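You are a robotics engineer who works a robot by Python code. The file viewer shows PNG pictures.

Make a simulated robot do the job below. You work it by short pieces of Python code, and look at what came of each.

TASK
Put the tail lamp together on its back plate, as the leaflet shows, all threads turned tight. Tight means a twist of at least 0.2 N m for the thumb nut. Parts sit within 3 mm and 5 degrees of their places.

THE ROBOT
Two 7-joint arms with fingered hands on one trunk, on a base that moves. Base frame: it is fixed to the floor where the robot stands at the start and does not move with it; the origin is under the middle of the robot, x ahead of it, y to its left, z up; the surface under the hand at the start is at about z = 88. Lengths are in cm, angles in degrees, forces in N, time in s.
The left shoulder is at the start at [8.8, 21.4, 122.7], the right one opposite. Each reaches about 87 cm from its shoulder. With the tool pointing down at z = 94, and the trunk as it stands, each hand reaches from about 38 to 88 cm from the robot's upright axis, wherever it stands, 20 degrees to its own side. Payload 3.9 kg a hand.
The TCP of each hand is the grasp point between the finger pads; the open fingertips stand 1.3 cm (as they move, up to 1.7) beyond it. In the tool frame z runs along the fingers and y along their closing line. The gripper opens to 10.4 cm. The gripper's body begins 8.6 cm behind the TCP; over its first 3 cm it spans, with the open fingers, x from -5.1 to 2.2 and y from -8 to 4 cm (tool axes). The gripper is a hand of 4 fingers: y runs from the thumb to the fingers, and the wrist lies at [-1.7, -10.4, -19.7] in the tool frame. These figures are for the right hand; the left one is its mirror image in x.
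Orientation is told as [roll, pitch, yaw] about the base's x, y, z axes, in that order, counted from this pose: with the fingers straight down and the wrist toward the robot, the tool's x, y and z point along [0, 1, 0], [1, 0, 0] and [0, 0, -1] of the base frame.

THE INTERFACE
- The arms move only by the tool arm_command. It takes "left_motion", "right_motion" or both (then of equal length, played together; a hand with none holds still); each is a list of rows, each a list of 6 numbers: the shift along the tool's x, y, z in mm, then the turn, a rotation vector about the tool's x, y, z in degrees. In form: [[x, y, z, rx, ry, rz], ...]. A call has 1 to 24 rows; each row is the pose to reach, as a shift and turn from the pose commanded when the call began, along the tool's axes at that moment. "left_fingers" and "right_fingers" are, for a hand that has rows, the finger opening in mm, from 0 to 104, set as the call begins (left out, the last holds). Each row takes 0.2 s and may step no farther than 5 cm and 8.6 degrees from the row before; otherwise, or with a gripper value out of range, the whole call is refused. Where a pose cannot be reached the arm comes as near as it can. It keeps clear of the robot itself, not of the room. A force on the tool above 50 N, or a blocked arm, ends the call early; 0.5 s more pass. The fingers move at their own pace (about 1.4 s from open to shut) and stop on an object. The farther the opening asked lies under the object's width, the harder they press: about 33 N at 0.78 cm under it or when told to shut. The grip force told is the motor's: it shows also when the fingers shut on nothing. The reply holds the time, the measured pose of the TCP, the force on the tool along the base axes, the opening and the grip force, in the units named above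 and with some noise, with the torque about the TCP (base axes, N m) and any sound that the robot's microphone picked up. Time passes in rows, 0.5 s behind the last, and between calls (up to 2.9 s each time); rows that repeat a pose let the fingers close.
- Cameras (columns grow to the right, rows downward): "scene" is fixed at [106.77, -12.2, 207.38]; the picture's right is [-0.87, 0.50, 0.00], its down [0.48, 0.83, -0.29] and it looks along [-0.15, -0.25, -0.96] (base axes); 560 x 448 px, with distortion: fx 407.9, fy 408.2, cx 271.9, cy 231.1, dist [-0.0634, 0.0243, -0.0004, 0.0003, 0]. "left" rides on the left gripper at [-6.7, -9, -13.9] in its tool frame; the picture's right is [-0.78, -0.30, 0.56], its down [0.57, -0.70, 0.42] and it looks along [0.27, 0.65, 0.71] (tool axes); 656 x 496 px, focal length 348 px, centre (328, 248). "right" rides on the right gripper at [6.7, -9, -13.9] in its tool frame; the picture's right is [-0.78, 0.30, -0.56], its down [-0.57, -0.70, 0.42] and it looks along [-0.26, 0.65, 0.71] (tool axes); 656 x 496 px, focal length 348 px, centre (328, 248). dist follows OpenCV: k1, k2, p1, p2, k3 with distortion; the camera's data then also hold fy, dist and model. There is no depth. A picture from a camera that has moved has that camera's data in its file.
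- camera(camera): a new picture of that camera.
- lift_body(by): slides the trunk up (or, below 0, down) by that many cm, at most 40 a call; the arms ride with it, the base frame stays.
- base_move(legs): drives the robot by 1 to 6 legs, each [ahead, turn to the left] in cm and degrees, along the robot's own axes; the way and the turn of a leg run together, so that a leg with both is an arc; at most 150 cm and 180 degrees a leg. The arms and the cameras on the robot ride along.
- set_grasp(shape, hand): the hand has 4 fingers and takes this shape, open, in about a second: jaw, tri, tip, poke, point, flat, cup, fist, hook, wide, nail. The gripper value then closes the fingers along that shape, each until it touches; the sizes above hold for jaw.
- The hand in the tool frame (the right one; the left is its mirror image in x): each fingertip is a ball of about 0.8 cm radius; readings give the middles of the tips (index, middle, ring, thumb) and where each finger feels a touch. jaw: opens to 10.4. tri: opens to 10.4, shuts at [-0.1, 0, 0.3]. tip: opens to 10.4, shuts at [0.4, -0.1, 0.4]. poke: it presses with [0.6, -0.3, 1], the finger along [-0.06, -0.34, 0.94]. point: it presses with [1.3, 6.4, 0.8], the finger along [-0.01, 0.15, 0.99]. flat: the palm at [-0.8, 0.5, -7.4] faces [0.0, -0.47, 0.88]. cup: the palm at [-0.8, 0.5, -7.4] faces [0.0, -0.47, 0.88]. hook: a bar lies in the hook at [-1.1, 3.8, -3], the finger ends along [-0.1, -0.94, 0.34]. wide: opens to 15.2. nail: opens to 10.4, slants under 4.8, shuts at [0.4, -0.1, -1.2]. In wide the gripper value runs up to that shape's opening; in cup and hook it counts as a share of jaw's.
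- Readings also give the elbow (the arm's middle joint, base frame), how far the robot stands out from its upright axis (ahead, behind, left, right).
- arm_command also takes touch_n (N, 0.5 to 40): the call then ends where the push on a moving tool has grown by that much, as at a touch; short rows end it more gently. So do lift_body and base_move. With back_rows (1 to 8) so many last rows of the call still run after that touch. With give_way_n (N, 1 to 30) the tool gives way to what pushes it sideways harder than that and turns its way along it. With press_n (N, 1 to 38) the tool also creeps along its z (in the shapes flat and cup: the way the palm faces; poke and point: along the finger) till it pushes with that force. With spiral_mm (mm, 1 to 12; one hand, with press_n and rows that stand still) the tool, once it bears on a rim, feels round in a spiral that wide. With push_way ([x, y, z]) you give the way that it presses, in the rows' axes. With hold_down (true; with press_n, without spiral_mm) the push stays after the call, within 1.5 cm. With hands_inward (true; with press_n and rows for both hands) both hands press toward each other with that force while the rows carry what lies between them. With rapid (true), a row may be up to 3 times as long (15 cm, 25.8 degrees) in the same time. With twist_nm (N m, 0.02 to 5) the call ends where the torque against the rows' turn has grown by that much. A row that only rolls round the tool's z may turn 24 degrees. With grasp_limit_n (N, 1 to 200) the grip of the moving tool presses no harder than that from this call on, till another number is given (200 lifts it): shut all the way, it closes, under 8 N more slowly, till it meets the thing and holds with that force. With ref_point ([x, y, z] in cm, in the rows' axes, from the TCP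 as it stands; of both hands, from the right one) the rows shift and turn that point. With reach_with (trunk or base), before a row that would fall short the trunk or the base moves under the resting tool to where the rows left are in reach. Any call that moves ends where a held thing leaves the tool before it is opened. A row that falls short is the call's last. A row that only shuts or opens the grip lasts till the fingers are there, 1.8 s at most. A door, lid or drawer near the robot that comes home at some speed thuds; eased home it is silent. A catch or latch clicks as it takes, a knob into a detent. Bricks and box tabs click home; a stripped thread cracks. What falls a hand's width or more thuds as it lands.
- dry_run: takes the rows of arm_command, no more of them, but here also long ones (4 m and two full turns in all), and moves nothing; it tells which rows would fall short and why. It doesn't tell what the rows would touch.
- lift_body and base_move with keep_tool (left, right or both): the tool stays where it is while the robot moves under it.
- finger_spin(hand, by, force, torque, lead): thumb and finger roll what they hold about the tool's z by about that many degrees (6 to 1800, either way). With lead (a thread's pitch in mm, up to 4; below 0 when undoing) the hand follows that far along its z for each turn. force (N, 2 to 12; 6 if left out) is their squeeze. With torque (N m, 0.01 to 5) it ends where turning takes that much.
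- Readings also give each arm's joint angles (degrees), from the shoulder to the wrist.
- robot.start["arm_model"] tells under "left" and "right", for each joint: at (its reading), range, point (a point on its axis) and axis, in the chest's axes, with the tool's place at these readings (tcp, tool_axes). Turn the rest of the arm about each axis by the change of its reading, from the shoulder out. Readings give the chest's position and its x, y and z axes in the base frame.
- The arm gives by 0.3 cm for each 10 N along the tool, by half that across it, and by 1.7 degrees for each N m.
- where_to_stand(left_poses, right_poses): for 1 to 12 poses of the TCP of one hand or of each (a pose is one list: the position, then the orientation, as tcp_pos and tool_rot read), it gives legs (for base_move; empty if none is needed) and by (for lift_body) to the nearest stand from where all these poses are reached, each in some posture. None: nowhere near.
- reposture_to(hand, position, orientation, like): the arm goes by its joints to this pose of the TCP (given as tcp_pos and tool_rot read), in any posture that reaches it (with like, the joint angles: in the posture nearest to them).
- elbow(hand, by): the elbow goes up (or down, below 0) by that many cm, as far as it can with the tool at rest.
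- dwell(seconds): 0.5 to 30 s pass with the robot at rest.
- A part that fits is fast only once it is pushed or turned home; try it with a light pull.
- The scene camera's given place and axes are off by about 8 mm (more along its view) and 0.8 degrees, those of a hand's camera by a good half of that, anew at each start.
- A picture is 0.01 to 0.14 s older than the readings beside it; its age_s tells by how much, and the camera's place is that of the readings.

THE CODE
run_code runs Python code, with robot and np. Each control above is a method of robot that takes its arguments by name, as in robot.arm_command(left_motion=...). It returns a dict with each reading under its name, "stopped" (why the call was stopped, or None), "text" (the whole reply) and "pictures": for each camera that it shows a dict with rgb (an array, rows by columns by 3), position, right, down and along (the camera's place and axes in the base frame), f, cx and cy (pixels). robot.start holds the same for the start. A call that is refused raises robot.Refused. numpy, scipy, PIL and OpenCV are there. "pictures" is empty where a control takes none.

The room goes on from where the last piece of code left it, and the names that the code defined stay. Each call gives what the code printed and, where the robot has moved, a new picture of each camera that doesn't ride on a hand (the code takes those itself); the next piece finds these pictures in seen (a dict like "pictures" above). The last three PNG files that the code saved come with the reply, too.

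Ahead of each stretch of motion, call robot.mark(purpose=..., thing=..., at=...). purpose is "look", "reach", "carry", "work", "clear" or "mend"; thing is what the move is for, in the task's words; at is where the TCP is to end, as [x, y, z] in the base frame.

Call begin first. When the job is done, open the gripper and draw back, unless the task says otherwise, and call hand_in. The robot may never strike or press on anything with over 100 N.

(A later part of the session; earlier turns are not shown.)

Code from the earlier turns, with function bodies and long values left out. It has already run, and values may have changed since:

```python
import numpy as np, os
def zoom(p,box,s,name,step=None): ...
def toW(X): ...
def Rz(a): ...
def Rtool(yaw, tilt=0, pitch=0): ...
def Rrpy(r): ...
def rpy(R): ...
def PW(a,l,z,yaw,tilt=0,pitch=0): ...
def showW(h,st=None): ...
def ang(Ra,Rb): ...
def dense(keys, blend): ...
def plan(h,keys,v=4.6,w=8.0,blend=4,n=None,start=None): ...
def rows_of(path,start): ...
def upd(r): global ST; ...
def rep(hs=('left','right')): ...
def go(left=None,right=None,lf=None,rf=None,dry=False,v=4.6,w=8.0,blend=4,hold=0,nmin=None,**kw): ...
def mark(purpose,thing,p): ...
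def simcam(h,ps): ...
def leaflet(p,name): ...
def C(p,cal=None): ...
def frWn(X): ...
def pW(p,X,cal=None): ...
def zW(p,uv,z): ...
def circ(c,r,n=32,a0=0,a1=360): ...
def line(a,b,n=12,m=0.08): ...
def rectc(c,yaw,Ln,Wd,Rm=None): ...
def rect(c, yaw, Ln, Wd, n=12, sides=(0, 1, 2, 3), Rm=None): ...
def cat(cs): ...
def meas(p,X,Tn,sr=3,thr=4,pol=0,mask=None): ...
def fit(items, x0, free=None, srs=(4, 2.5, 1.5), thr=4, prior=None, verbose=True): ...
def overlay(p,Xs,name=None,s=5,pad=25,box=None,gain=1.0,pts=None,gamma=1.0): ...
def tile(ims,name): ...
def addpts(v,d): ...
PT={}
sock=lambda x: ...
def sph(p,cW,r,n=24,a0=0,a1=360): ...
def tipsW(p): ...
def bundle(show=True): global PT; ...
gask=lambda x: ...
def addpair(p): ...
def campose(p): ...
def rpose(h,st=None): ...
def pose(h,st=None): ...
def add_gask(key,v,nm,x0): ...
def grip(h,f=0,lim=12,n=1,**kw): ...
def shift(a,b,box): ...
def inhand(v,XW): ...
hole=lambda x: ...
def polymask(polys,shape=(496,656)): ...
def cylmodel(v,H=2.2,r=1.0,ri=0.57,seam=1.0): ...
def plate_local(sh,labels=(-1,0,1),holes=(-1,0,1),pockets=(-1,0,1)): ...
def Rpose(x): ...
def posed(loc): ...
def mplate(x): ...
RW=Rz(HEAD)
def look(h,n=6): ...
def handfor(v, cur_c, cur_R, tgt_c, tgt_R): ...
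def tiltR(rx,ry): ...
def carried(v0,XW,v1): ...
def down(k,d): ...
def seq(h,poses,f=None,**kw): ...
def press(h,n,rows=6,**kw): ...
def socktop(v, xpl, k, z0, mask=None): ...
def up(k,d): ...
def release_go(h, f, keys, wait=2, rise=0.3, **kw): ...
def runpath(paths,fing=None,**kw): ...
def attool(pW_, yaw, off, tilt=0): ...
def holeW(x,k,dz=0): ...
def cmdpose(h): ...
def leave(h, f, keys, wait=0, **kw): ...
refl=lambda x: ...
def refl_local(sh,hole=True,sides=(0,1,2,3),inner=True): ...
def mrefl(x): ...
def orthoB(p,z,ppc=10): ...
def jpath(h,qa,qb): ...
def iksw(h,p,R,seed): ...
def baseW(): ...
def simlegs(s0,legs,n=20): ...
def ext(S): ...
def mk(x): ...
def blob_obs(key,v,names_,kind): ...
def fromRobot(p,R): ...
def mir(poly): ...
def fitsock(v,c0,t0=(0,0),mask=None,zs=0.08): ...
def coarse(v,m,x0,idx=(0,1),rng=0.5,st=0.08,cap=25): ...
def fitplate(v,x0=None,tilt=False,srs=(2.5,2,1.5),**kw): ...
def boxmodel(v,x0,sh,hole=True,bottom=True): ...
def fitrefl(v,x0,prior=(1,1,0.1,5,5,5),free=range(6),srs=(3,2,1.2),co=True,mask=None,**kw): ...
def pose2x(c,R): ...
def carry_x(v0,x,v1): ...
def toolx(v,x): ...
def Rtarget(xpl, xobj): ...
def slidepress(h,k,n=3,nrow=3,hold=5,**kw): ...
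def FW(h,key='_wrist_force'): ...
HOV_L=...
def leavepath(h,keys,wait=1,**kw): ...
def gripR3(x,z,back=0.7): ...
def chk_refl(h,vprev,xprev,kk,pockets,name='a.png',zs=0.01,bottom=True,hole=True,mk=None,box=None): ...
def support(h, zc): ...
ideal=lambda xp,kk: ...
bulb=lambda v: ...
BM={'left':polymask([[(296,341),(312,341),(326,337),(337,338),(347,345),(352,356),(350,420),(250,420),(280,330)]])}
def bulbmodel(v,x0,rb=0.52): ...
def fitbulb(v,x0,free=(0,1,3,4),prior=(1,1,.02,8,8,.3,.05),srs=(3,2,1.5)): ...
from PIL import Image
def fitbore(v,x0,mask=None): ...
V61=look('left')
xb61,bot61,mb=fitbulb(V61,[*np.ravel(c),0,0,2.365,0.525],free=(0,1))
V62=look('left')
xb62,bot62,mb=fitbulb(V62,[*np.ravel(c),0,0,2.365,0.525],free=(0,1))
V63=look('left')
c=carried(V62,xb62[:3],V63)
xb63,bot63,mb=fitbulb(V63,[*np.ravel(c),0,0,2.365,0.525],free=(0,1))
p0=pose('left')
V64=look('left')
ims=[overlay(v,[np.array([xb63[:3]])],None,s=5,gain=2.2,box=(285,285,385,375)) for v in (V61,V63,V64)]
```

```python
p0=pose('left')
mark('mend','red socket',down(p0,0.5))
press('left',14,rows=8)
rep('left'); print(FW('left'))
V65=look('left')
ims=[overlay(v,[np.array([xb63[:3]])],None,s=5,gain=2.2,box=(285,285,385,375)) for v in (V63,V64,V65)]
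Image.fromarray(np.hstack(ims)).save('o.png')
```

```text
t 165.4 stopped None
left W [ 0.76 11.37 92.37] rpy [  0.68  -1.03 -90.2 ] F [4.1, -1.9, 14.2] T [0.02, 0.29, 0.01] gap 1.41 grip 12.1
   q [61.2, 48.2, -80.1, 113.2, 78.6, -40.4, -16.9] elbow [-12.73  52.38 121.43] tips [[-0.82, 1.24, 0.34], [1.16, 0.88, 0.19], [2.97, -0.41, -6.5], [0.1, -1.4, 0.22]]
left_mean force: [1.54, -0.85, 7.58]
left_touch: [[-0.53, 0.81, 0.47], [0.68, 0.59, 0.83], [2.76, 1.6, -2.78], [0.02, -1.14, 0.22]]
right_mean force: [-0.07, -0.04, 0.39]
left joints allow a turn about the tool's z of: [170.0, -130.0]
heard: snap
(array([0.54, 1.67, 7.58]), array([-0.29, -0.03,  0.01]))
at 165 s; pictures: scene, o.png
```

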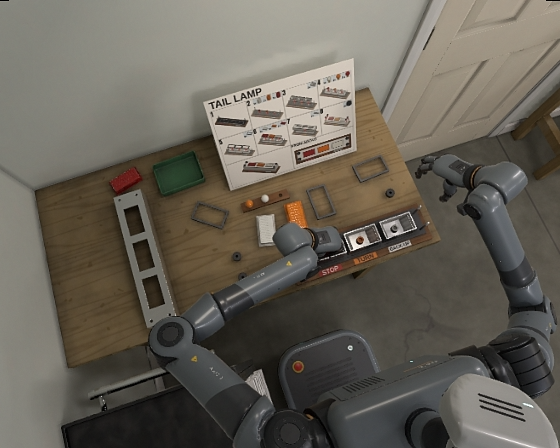

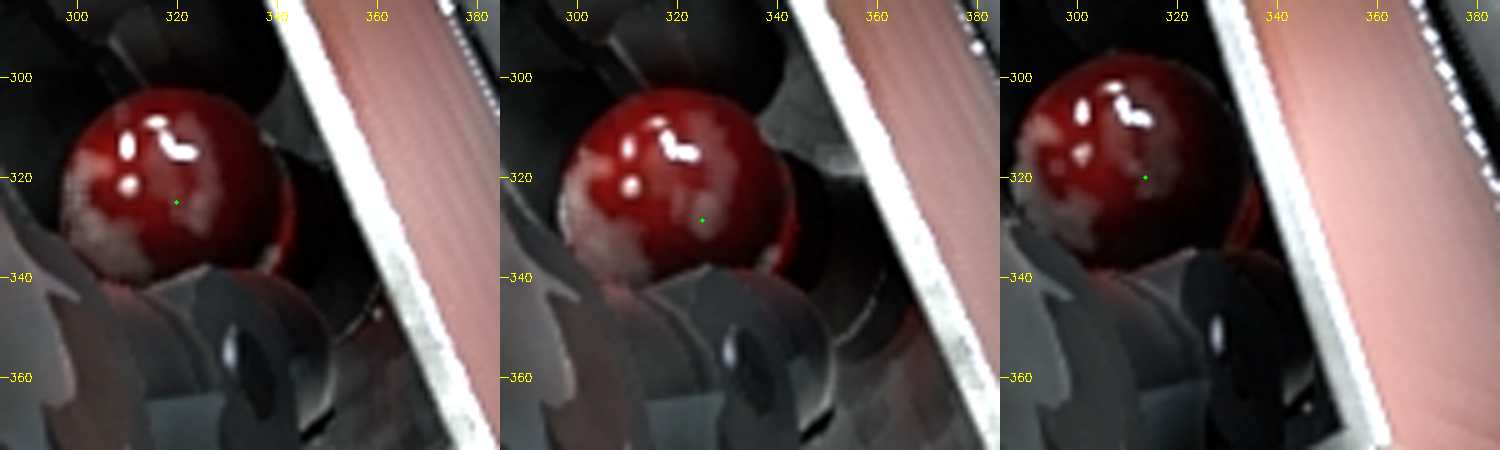

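```python
p0=pose('left')
hov=PW(22.18,27.41,94.3,-45)
keys=[PW(0.72,11.35,97.5,-90),PW(3,13.5,101,-86),PW(18,24.5,100,-52),hov]
path=leavepath('left',keys,wait=2,blend=2.5)
mark('reach','orange bulb',hov)
r=runpath({'left':path},{'left':33})
rep('left')
V66=look('left')
Image.fromarray(V66['rgb']).resize((1312,992)).save('v.png')
```

```text
t 168.3 stopped None
left W [22.16 27.35 94.62] rpy [  0.27   0.78 -44.9 ] F [0.0, -0.2, -0.5] T [-0.03, -0.02, 0.02] gap 3.18 grip 0.1
   q [63.3, 51.7, -74.4, 86.1, 77.3, -39.3, 3.8] elbow [-12.76  53.41 123.2 ] tips [[-0.85, 2.38, 0.38], [1.02, 2.45, 0.44], [2.96, -0.69, -5.35], [-0.01, -2.59, 0.31]]
left joints allow a turn about the tool's z of: [50.0, -140.0]
at 168 s; pictures: scene, v.png
```

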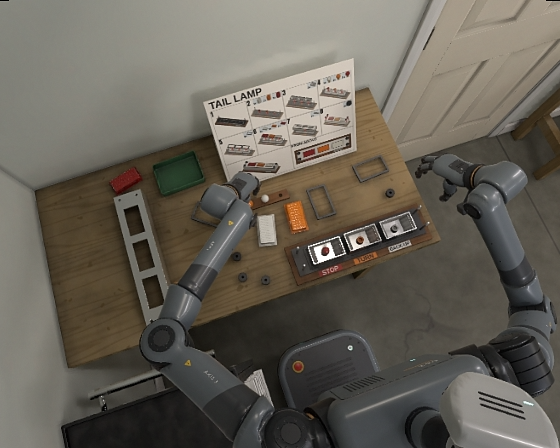

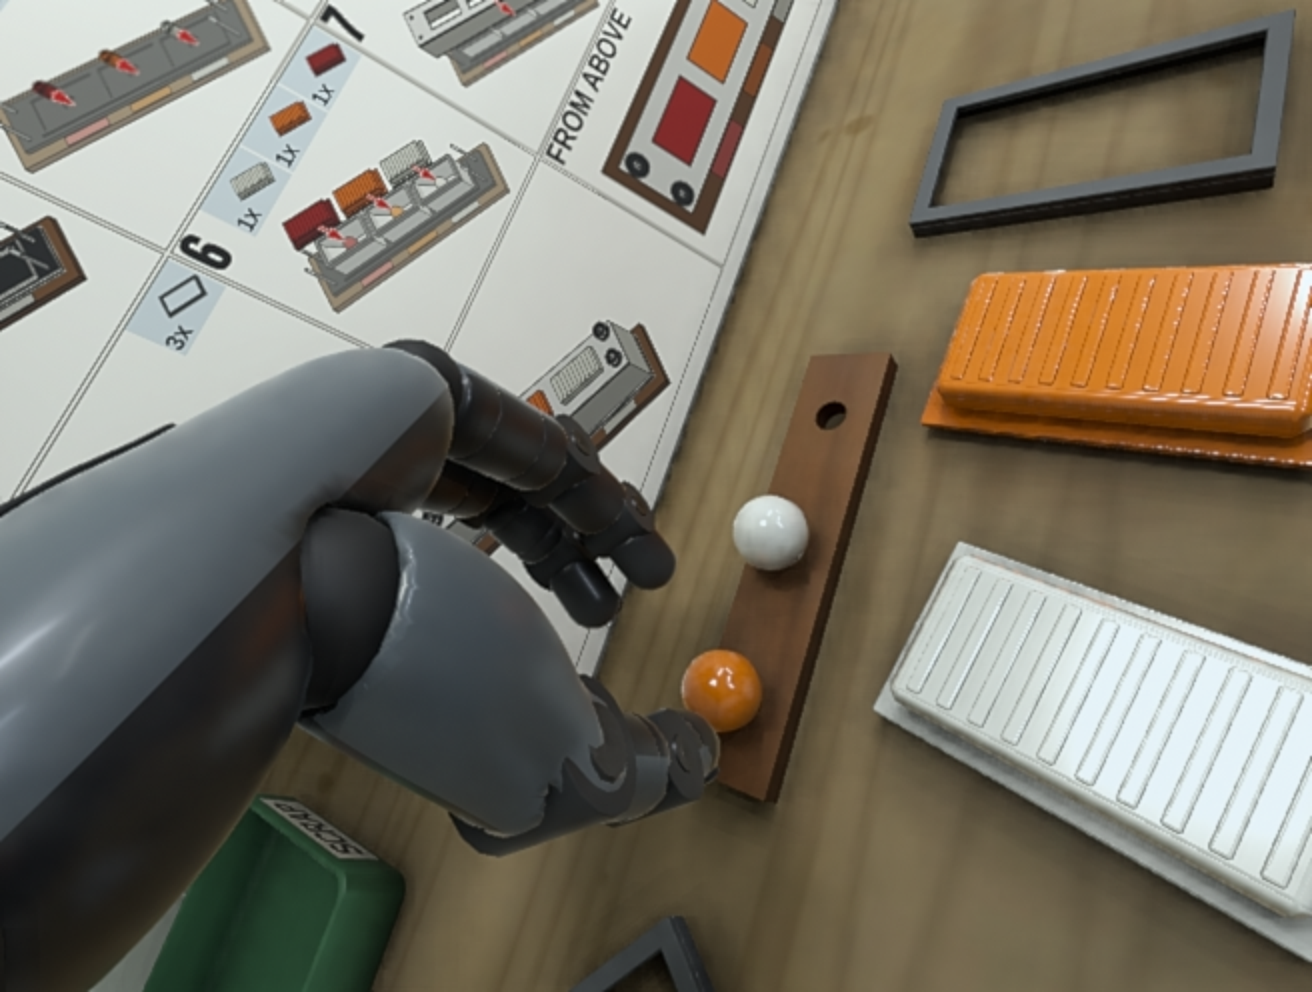

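```python
def fitball(v,c0,r=1.15,free=(0,1),mask=None):
    keep=v.get('mask'); v['mask']=mask
    m=lambda x: sph(v,x[:3],x[3],40)
    x=fit([(v,m)],[*c0,r],free=free,srs=(5,3,1.5),thr=3); v['mask']=keep
    return x,m
xo,m=fitball(V66,[22.18,27.41,90.37],mask=HOV_L if 'HOV_L' in globals() else None)
xo2,m=fitball(V66,xo[:3],free=(0,1,2))
xw,m=fitball(V66,[22.17,22.43,90.37])
xw2,m=fitball(V66,xw[:3],free=(0,1,2))
print(inhand(V66,xo[:3]))
overlay(V66,[m(xo)[0],m(xw)[0]],'o.png',s=6)
```

```text
fit [22.226, 27.479, 90.37, 1.15] n [35] med px 0.31
fit [22.068, 27.494, 90.635, 1.15] n [38] med px 0.15
fit [22.206, 22.457, 90.37, 1.15] n [40] med px 0.20
fit [22.11, 22.509, 90.534, 1.15] n [40] med px 0.19
[[0.12 0.01 4.26]]
at 168 s; pictures: o.png
```

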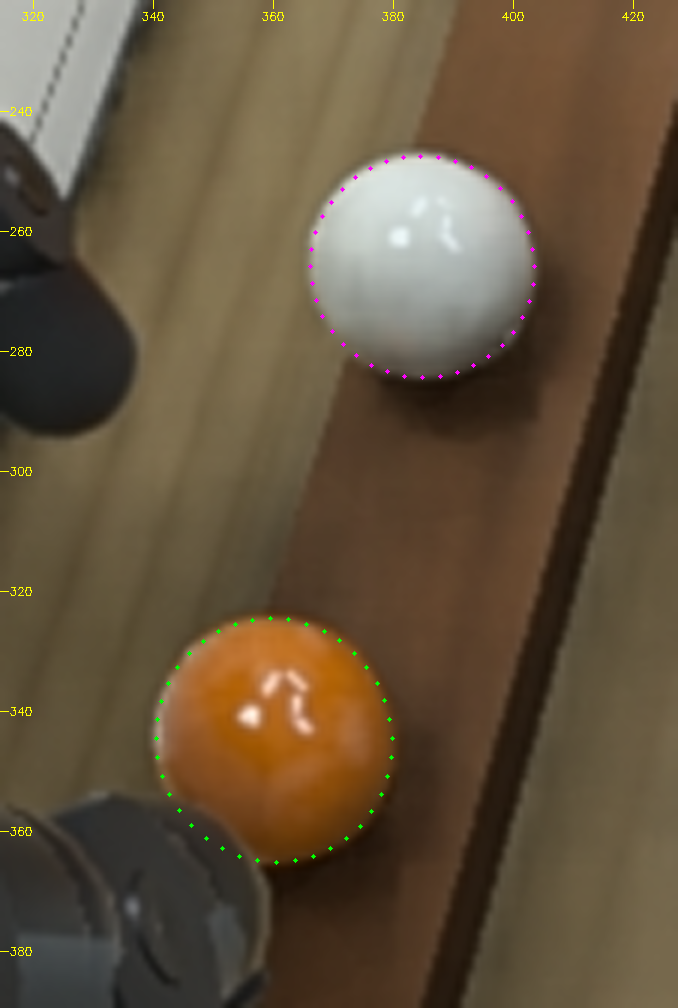

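```python
p0=pose('left')
k=attool(xo[:3],-45,(0.12,0.02,0.28))
mark('reach','orange bulb',k)
go(left=[k],v=2.2)
V67=look('left'); rep('left')
xo67,m=fitball(V67,xo[:3],mask=BM['left']); print(inhand(V67,xo67[:3]))
grip('left',0,12); rep('left')
V68=look('left')
xo68,m=fitball(V68,xo67[:3],mask=BM['left']); print(inhand(V68,xo68[:3]))
Image.fromarray(np.hstack([overlay(v,[m(x)[0]],None,s=6,gain=1.3,box=(270,275,385,385)) for v,x in ((V67,xo67),(V68,xo68))])).save('o.png')
```

```text
t 169.5 stopped None
left W [22.09 27.37 90.34] rpy [ -0.03   0.32 -44.82] F [-0.3, -0.7, -0.8] T [0.05, 0.04, -0.02] gap 3.18 grip 0.0
   q [60.0, 48.6, -75.1, 82.0, 75.8, -35.5, 2.0] elbow [-12.94  52.87 120.83] tips [[-0.85, 2.38, 0.38], [1.02, 2.45, 0.44], [2.96, -0.69, -5.35], [-0.01, -2.59, 0.31]]
left joints allow a turn about the tool's z of: [50.0, -140.0]
fit [22.033, 27.533, 90.37, 1.15] n [27] med px 0.23
[[ 0.08 -0.15 -0.03]]
t 170.8 stopped None
left W [22.07 27.39 90.32] rpy [ -0.03   0.36 -44.81] F [0.3, -0.5, -0.6] T [-0.02, -0.03, 0.01] gap 1.52 grip 7.4
   q [60.0, 48.6, -75.1, 82.1, 75.8, -35.5, 2.0] elbow [-12.89  52.92 120.98] tips [[-0.85, 1.47, 0.44], [1.08, 1.49, 0.38], [3.01, -0.68, -5.51], [0.06, -1.57, 0.26]]
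left_mean force: [0.24, -0.16, -0.07]
left_touch: [[-0.54, 0.95, 0.18], [0.79, 0.91, 0.28], -, [-0.01, -0.96, 0.09]]
right_mean force: [-0.01, -0.25, -0.2]
left joints allow a turn about the tool's z of: [50.0, -140.0]
fit [22.194, 27.421, 90.37, 1.15] n [26] med px 0.23
[[ 0.12  0.07 -0.05]]
at 171 s; pictures: scene, o.png
```

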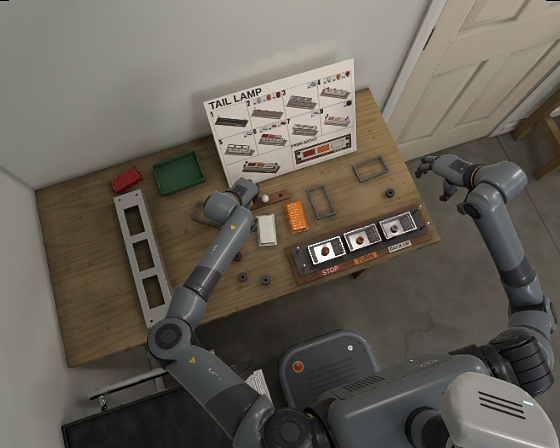

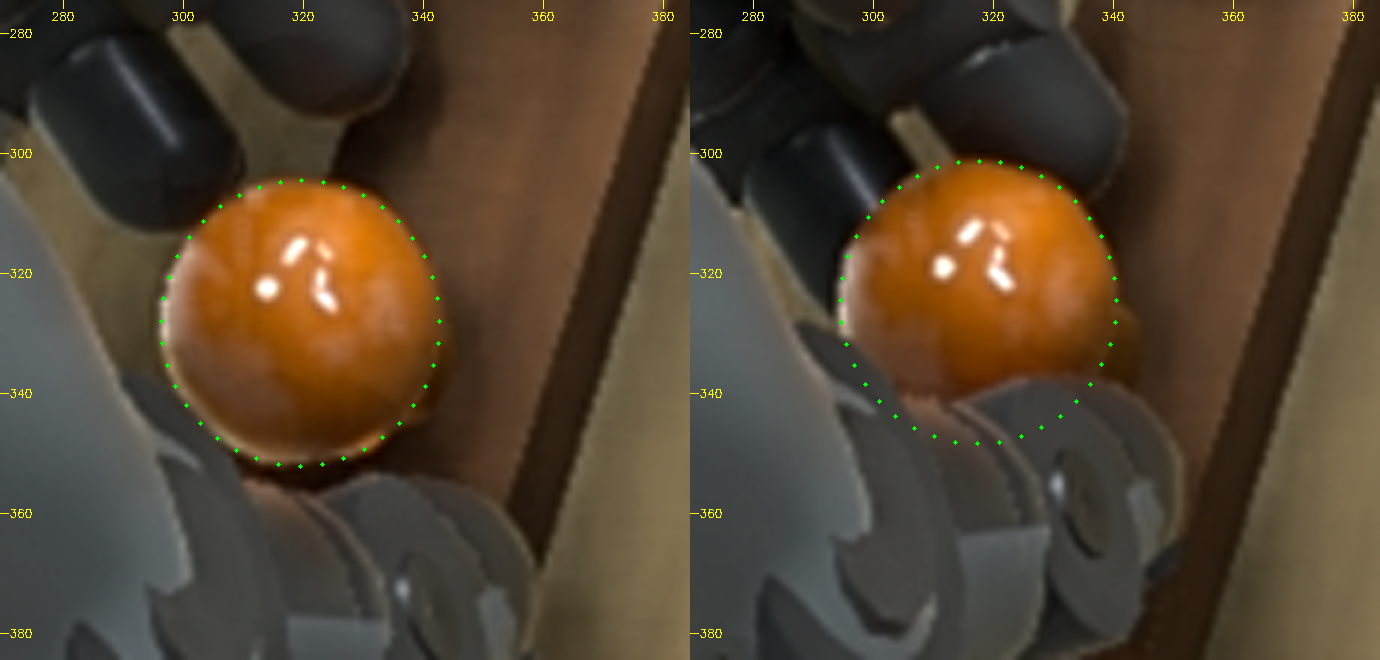

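```python
p0=pose('left')
k=attool([0.70,0.27,95.4],-90,(0.12,0.07,-0.05))
keys=[up(p0,3.0),PW(18,23,99.5,-52),PW(2.5,3.0,100.2,-87),up(k,3.0),k]
mark('carry','orange bulb',k)
go(left=keys,blend=2.0,hold=1)
rep('left')
V69=look('left')
c=np.ravel(carried(V68,xo68[:3],V69)); print(c)
xb69,bot69,mb=fitbulb(V69,[*c,0,0,2.365,0.525],free=(0,1,3,4))
xs69,ms=fitbore(V69,[0.70,0.27,91.59]); print(bot69,xs69)
overlay(V69,[mb(xb69)[0],ms(xs69)[0]],'o.png',s=10,gain=1.6)
Image.fromarray(V69['rgb']).resize((1312,992)).save('v.png')
```

```text
t 173.6 stopped None
left W [ 0.26  0.27 95.46] rpy [  0.02  -0.24 -90.19] F [0.3, 0.2, -0.5] T [-0.02, 0.01, -0.01] gap 1.32 grip 11.7
   q [69.5, 31.3, -80.7, 103.9, 75.4, -44.1, -4.7] elbow [ -8.8   43.87 121.6 ] tips [[-0.77, 1.36, 0.41], [1.08, 1.49, 0.38], [3.01, -0.47, -6.37], [0.06, -1.57, 0.26]]
left_touch: [[-0.47, 0.92, 0.15], [0.88, 0.88, 0.18], -, [-0.09, -0.98, 0.11]]
left joints allow a turn about the tool's z of: [120.0, -120.0]
[ 0.37  0.21 95.51]
fit [0.438, 0.125, 95.511, 1.975, -2.268, 2.365, 0.525] n [41] med px 0.17
fit [0.62, 0.268, 91.59] n [45] med px 0.27
[ 0.53  0.21 93.15] [ 0.62  0.27 91.59]
at 174 s; pictures: scene, o.png, v.png
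```

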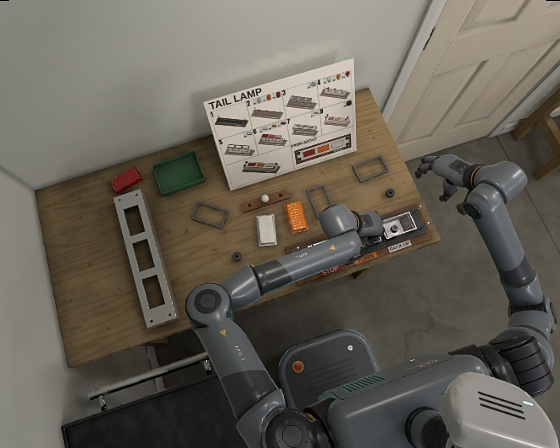

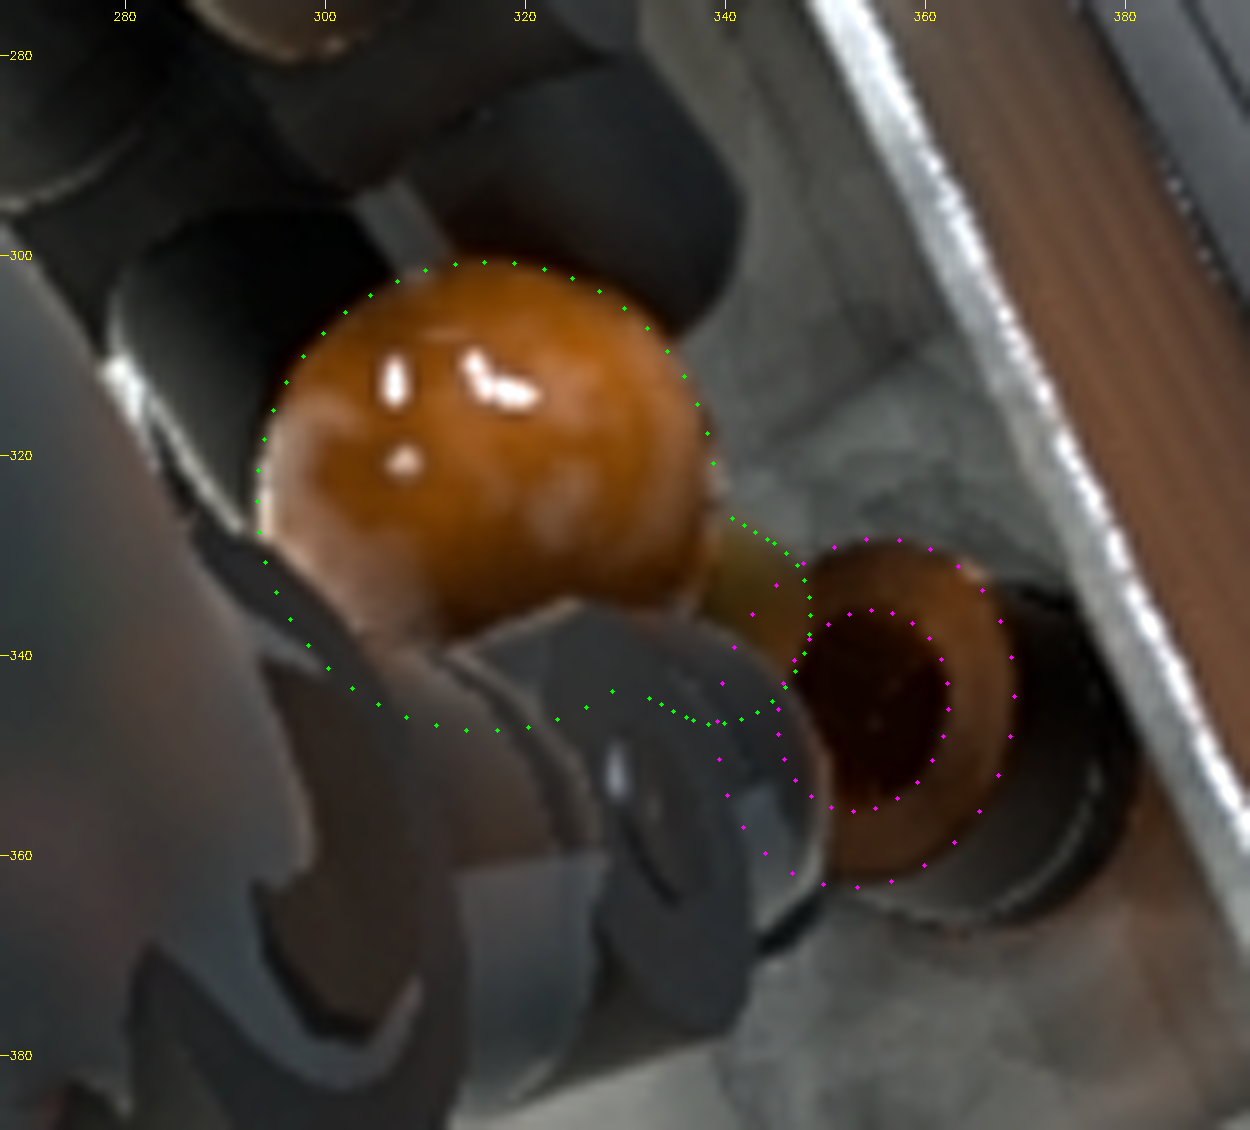

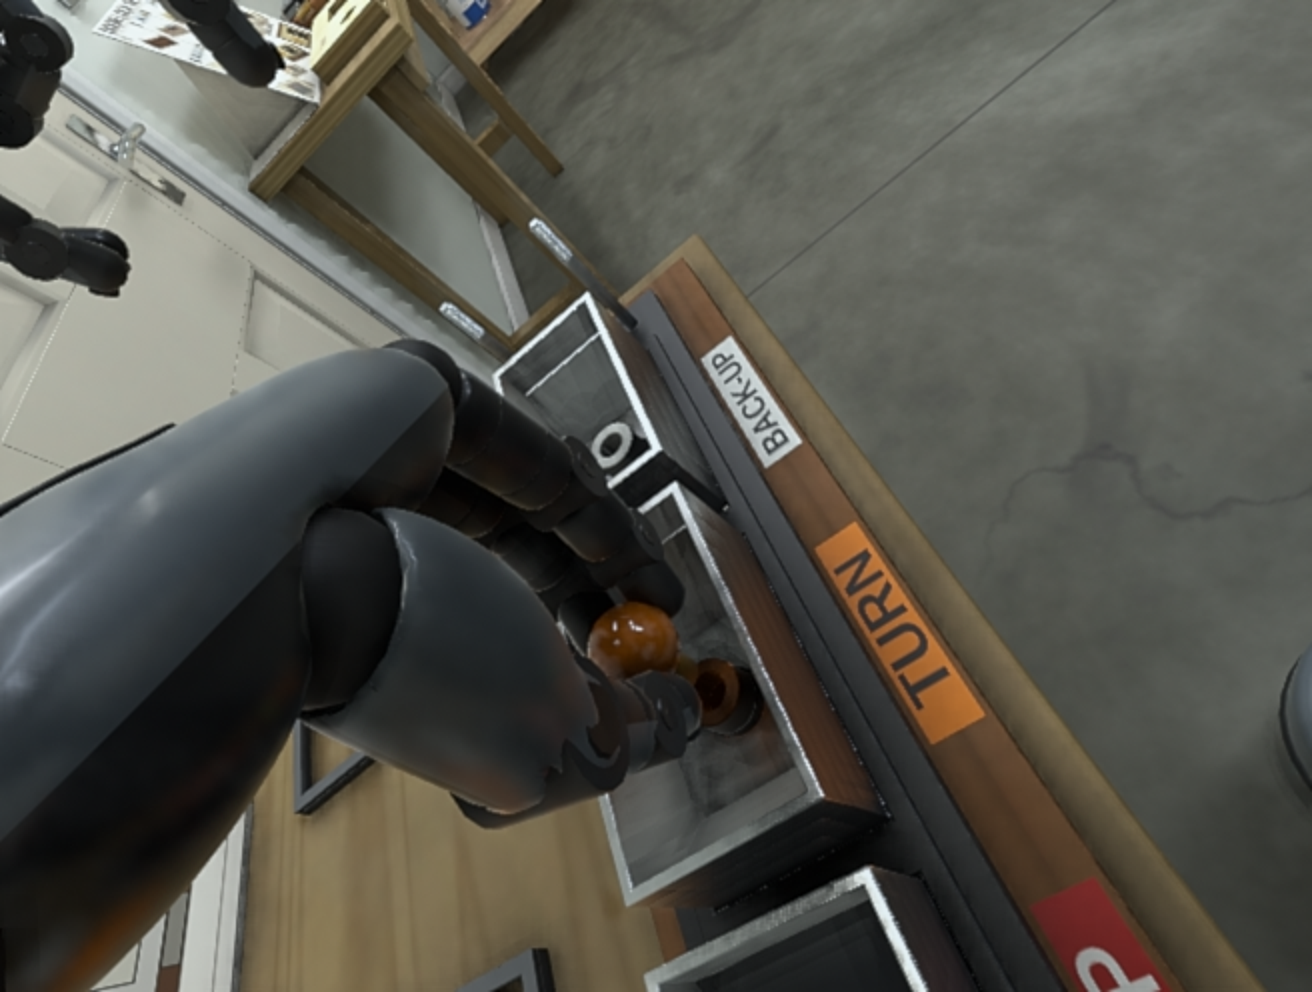

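```python
cb=np.array([0.37,0.21,95.65]); bt=cb+(bot69-xb69[:3])
k=handfor(V69,bt,tiltR(1.5,-1.7),np.array([0.62,0.27,92.0]),np.eye(3))
mark('carry','orange bulb',down(k,1.4))
go(left=[up(k,0.6),k],v=1.0,blend=0.3,nmin=3)
rep('left')
V70=look('left')
c=np.ravel(carried(V69,cb,V70)); print(c)
xb70,bot70,mb=fitbulb(V70,[*c,0,0,2.365,0.525],free=(0,1,3,4))
xs70,ms=fitbore(V70,xs69); print(bot70,xs70)
overlay(V70,[mb(xb70)[0],ms(xs70)[0]],'o.png',s=10,gain=1.8)
```

```text
t 174.6 stopped None
left W [ 0.51  0.41 94.24] rpy [ -1.33  -1.63 -90.23] F [-0.7, 0.1, 0.6] T [-0.01, 0.01, -0.03] gap 1.32 grip 12.2
   q [67.8, 31.0, -80.6, 101.9, 77.5, -42.5, -8.0] elbow [ -8.76  44.06 120.58] tips [[-0.77, 1.36, 0.41], [1.08, 1.49, 0.38], [3.01, -0.47, -6.37], [0.06, -1.57, 0.26]]
left_touch: [[-0.5, 1.03, 0.21], [0.95, 0.89, 0.19], -, [0.02, -0.96, 0.13]]
left joints allow a turn about the tool's z of: [110.0, -170.0]
[ 0.63  0.35 94.43]
fit [0.611, 0.379, 94.426, -1.637, -1.116, 2.365, 0.525] n [41] med px 0.12
fit [0.602, 0.273, 91.59] n [43] med px 0.50
[ 0.66  0.31 92.06] [ 0.6   0.27 91.59]
at 175 s; pictures: scene, o.png
```

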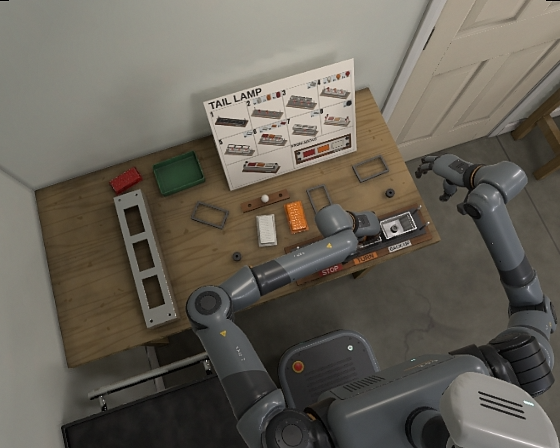

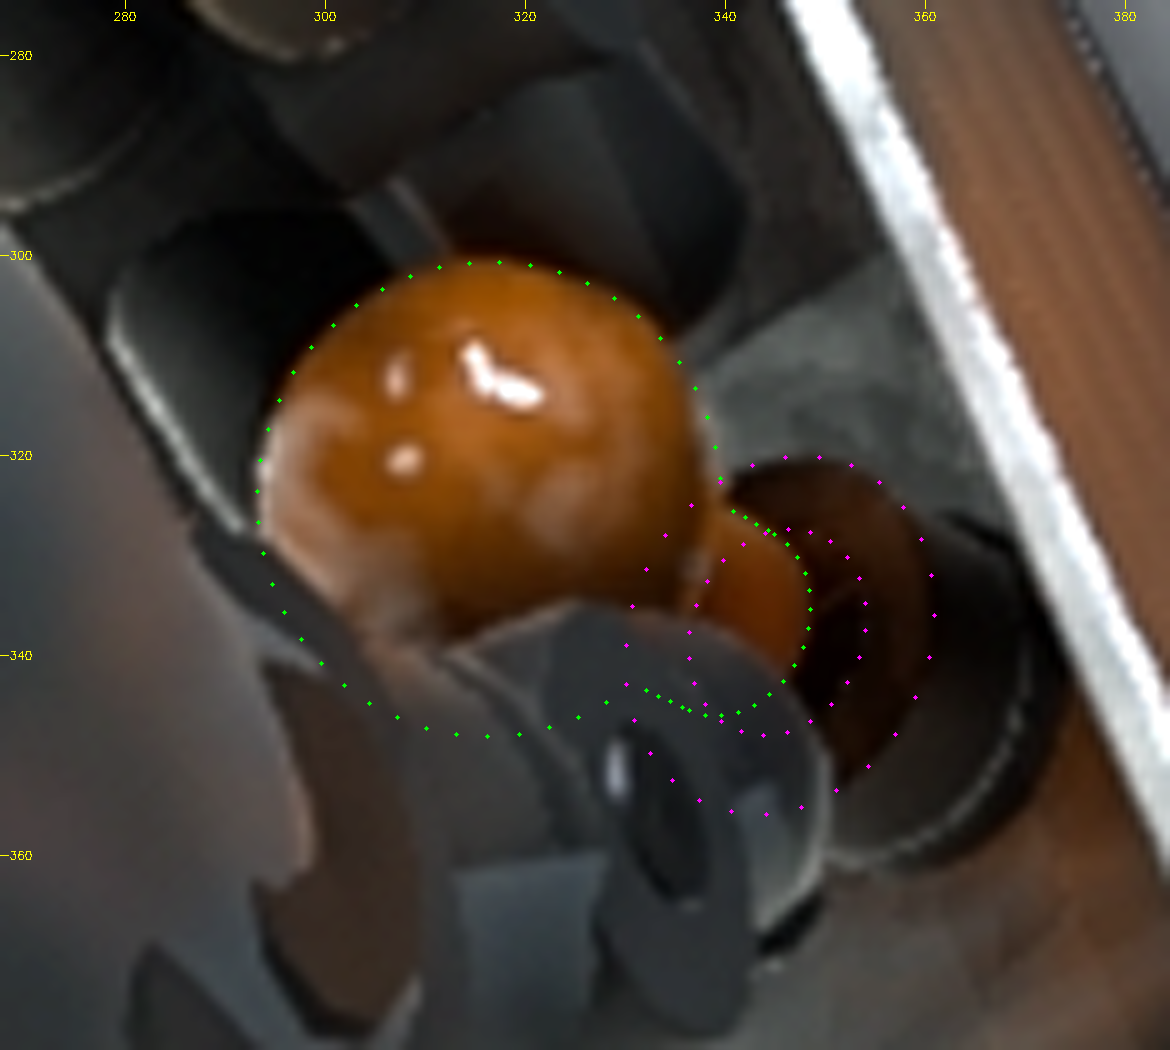

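```python
p0=pose('left')
mark('work','orange bulb',down(p0,1.4))
k=(p0[0]+RW@np.array([-0.04,-0.03,0]),p0[1])
slidepress('left',k,n=7,nrow=1,hold=7)
rep('left'); print(FW('left'))
V71=look('left')
c=np.ravel(carried(V70,xb70[:3],V71)); print(c)
xb71,m=fitball(V71,c,mask=BM['left'])
overlay(V71,[m(xb71)[0],circ([0.6,0.27,91.59],1.0,24)[0]],'o.png',s=10,gain=1.8)
```

```text
t 176.3 stopped None
left W [ 0.53  0.39 92.83] rpy [ -1.27  -1.78 -90.21] F [2.0, 0.3, 6.8] T [-0.01, -0.03, 0.0] gap 1.37 grip 12.3
   q [66.6, 30.0, -81.4, 100.5, 76.5, -41.4, -8.8] elbow [ -9.18  43.66 119.67] tips [[-0.84, 1.35, 0.32], [1.13, 1.25, 0.28], [3.01, -0.47, -6.37], [0.06, -1.57, 0.26]]
left_mean force: [0.6, 0.26, 2.4]
left_touch: [[-0.56, 0.85, 0.22], [0.84, 0.85, 0.23], -, [0.06, -1.01, 0.12]]
right_mean force: [0.02, -0.02, -0.14]
left joints allow a turn about the tool's z of: [100.0, -130.0]
heard: snap
(array([-0.37,  0.54,  2.4 ]), array([ 0.03, -0.  ,  0.  ]))
[ 0.63  0.36 93.02]
fit [0.653, 0.326, 93.018, 1.15] n [26] med px 0.24
at 176 s; pictures: scene, o.png
```

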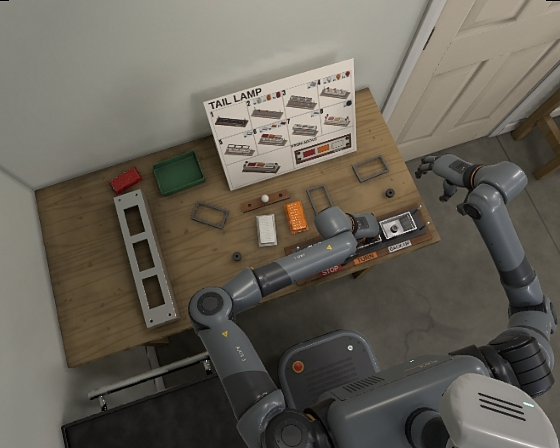

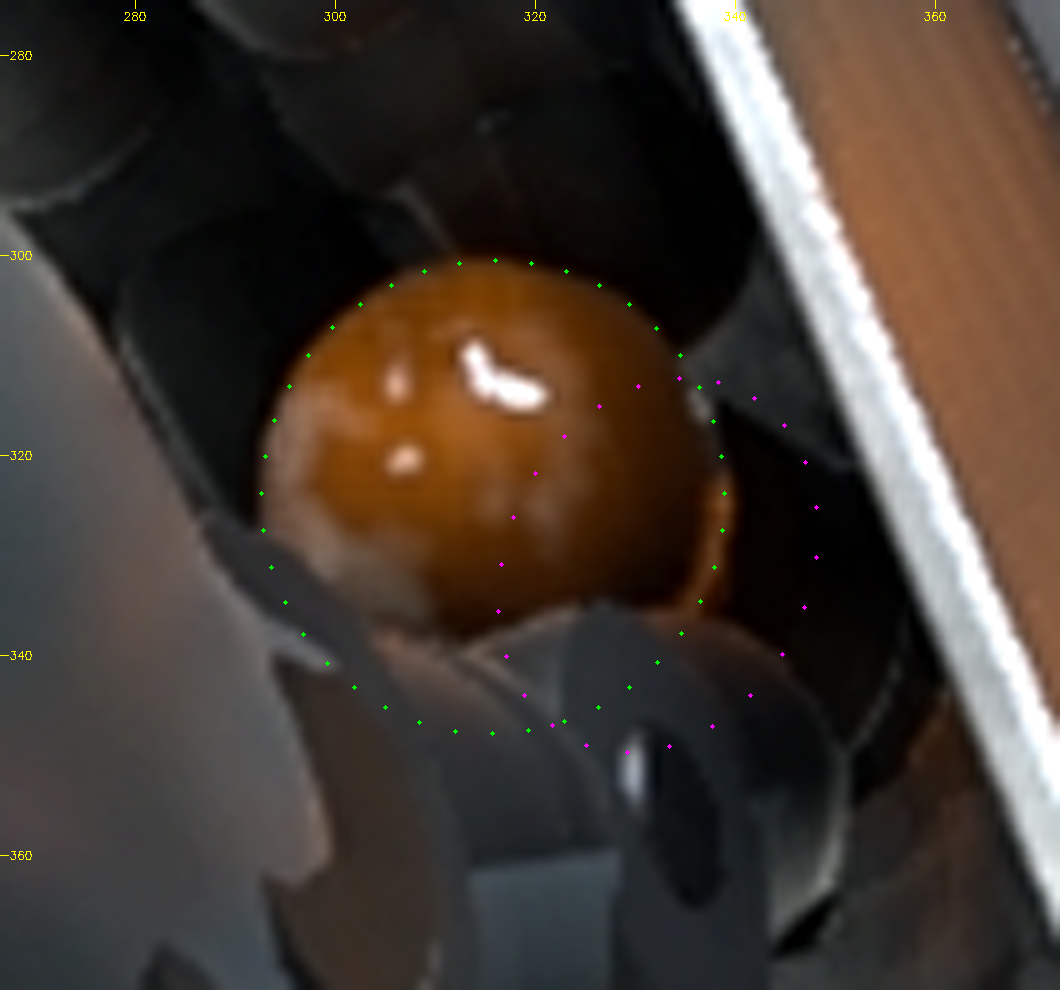

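```python
hovL=PW(23,39.8,98.5,-40); hovR=PW(22.17,22.45,94.3,30)
pl=leavepath('left',[PW(0.6,0.35,97.5,-90),PW(2.5,3.5,101.5,-85),PW(18,32,101.5,-48),hovL],wait=2,blend=2.5)
pr=plan('right',[PW(13,0,104.5,21),PW(21,20,100,29),hovR],blend=3)
print(len(pl),len(pr))
n=max(len(pl)+2,len(pr)+6)
pr=[pose('right')]*(n-len(pr))+pr
for i in range(0,n,2): print(i,toW(pl[min(i,len(pl)-1)][0]),toW(pr[i][0]))
pl2=pl+[pl[-1]]*(n-len(pl))
if n<=24:
    print(robot.dry_run(left_motion=rows_of(pl2,pose('left')),right_motion=rows_of(pr,pose('right')))['text'])
```

```text
15 12
0 [ 0.53  0.39 93.24] [  5.38 -18.6  106.82]
2 [ 0.56  0.37 95.45] [  5.38 -18.6  106.82]
4 [  3.19   4.78 101.82] [  5.38 -18.6  106.82]
6 [  7.42  12.55 101.91] [  6.23 -16.53 106.56]
8 [ 11.65  20.32 101.91] [  9.62  -8.26 105.53]
10 [ 15.87  28.09 101.91] [ 12.99   0.   104.43]
12 [ 20.28  35.55 100.54] [ 16.28   8.19 102.66]
14 [23.   39.8  98.91] [ 19.55  16.37 100.82]
16 [23.   39.8  98.91] [21.84 21.75 95.92]
every row is in reach
left fingertips at the last pose, as now bent (base frame): [[103.4, -56.2, 98.1], [104.5, -57.7, 98.2], [107.1, -58.1, 104.9], [106.1, -55.0, 98.2]]
right fingertips at the last pose, as now bent (base frame): [[90.1, -55.4, 94.0], [88.1, -56.2, 94.0], [84.7, -52.2, 99.8], [86.3, -47.9, 94.1]]
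at 176 s; pictures: scene
```

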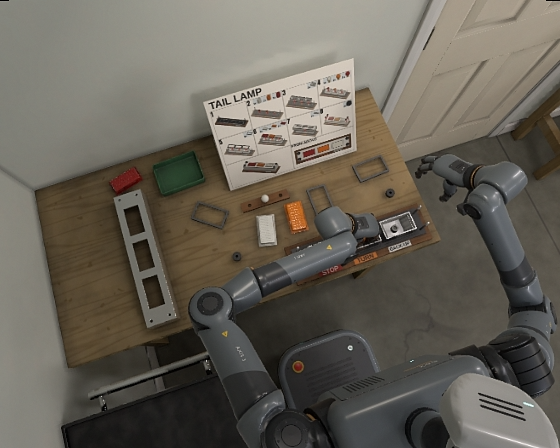

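```python
mark('reach','white bulb',hovR)
r=runpath({'left':pl2,'right':pr},{'left':33,'right':34})
rep()
V72=look('right'); V73=look('left')
xw72,m=fitball(V72,[22.17,22.43,90.37]); print(inhand(V72,xw72[:3]))
_=fitball(V72,xw72[:3],free=(0,1,2))
Image.fromarray(overlay(V72,[m(xw72)[0]],None,s=2,box=(0,0,656,496))).save('o.png')
Image.fromarray(V73['rgb']).resize((1312,992)).save('v.png')
```

```text
t 180.5 stopped None
left W [22.95 39.77 98.51] rpy [ -0.05   0.02 -40.14] F [1.0, 0.4, 0.2] T [0.02, -0.02, -0.01] gap 3.21 grip 0.1
   q [61.5, 64.9, -69.4, 86.0, 91.7, -41.2, -9.8] elbow [-16.83  58.44 126.21] tips [[-0.89, 2.51, 0.39], [1.1, 2.4, 0.41], [3.02, -0.69, -5.4], [-0.02, -2.57, 0.31]]
right W [22.09 22.37 94.27] rpy [-0.22 -0.02 29.8 ] F [-0.6, -0.4, 0.7] T [0.0, -0.01, 0.03] gap 3.28 grip 0.1
   q [51.4, 11.8, -50.2, 70.4, 30.0, -60.5, 28.1] elbow [-12.95  -6.87 111.62] tips [[0.87, 2.39, 0.47], [-1.07, 2.54, 0.41], [-3.02, -0.73, -5.48], [0.01, -2.6, 0.3]]
left joints allow a turn about the tool's z of: [50.0, -160.0]
right joints allow a turn about the tool's z of: [70.0, -50.0]
fit [22.292, 22.235, 90.37, 1.15] n [38] med px 0.28
[[-0.21  0.11  3.9 ]]
fit [22.158, 22.241, 90.594, 1.15] n [38] med px 0.11
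at 181 s; pictures: scene, o.png, v.png
```

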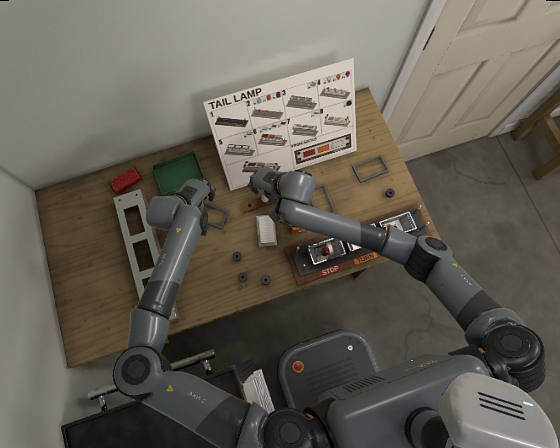

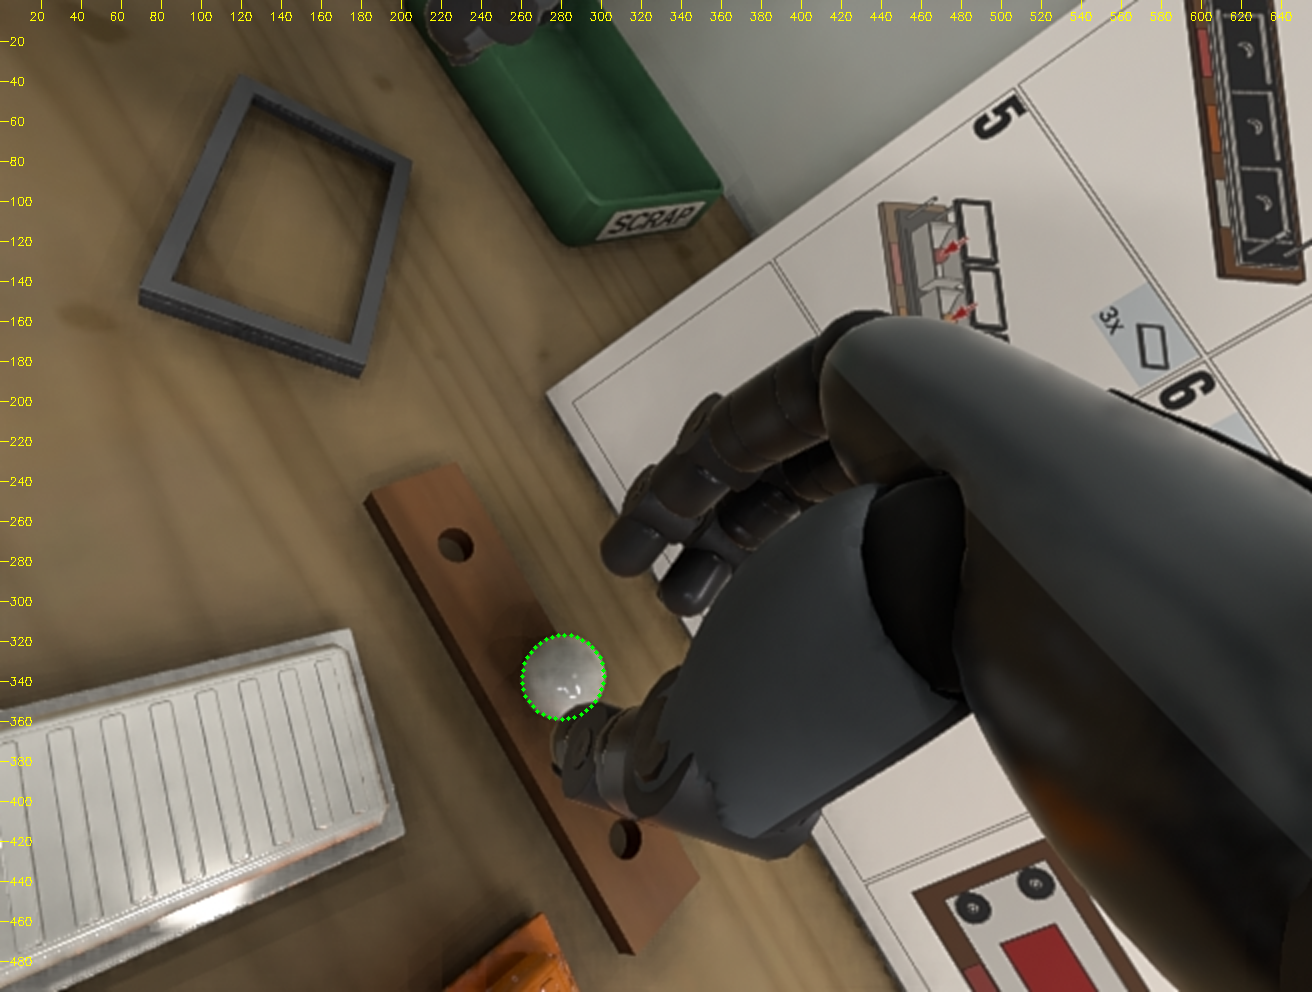

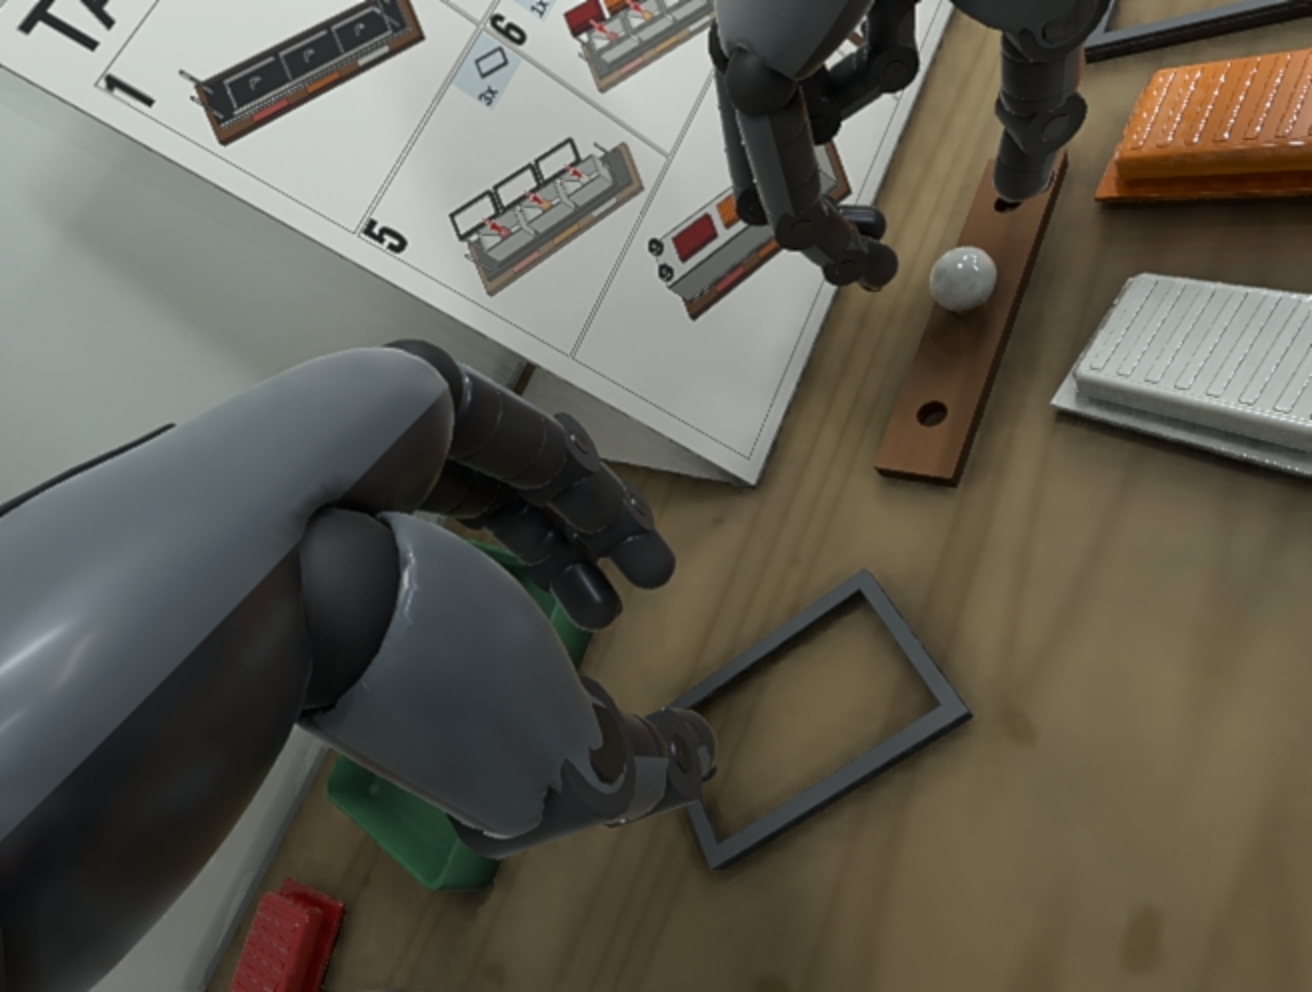

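```python
zoom(V72,(55,25,220,200),7,'z1.png'); zoom(V73,(320,270,500,445),7,'z2.png'); zoom(V66,(445,0,656,130),6,'z3.png')
```

```text
at 181 s; pictures: z1.png, z2.png, z3.png
```

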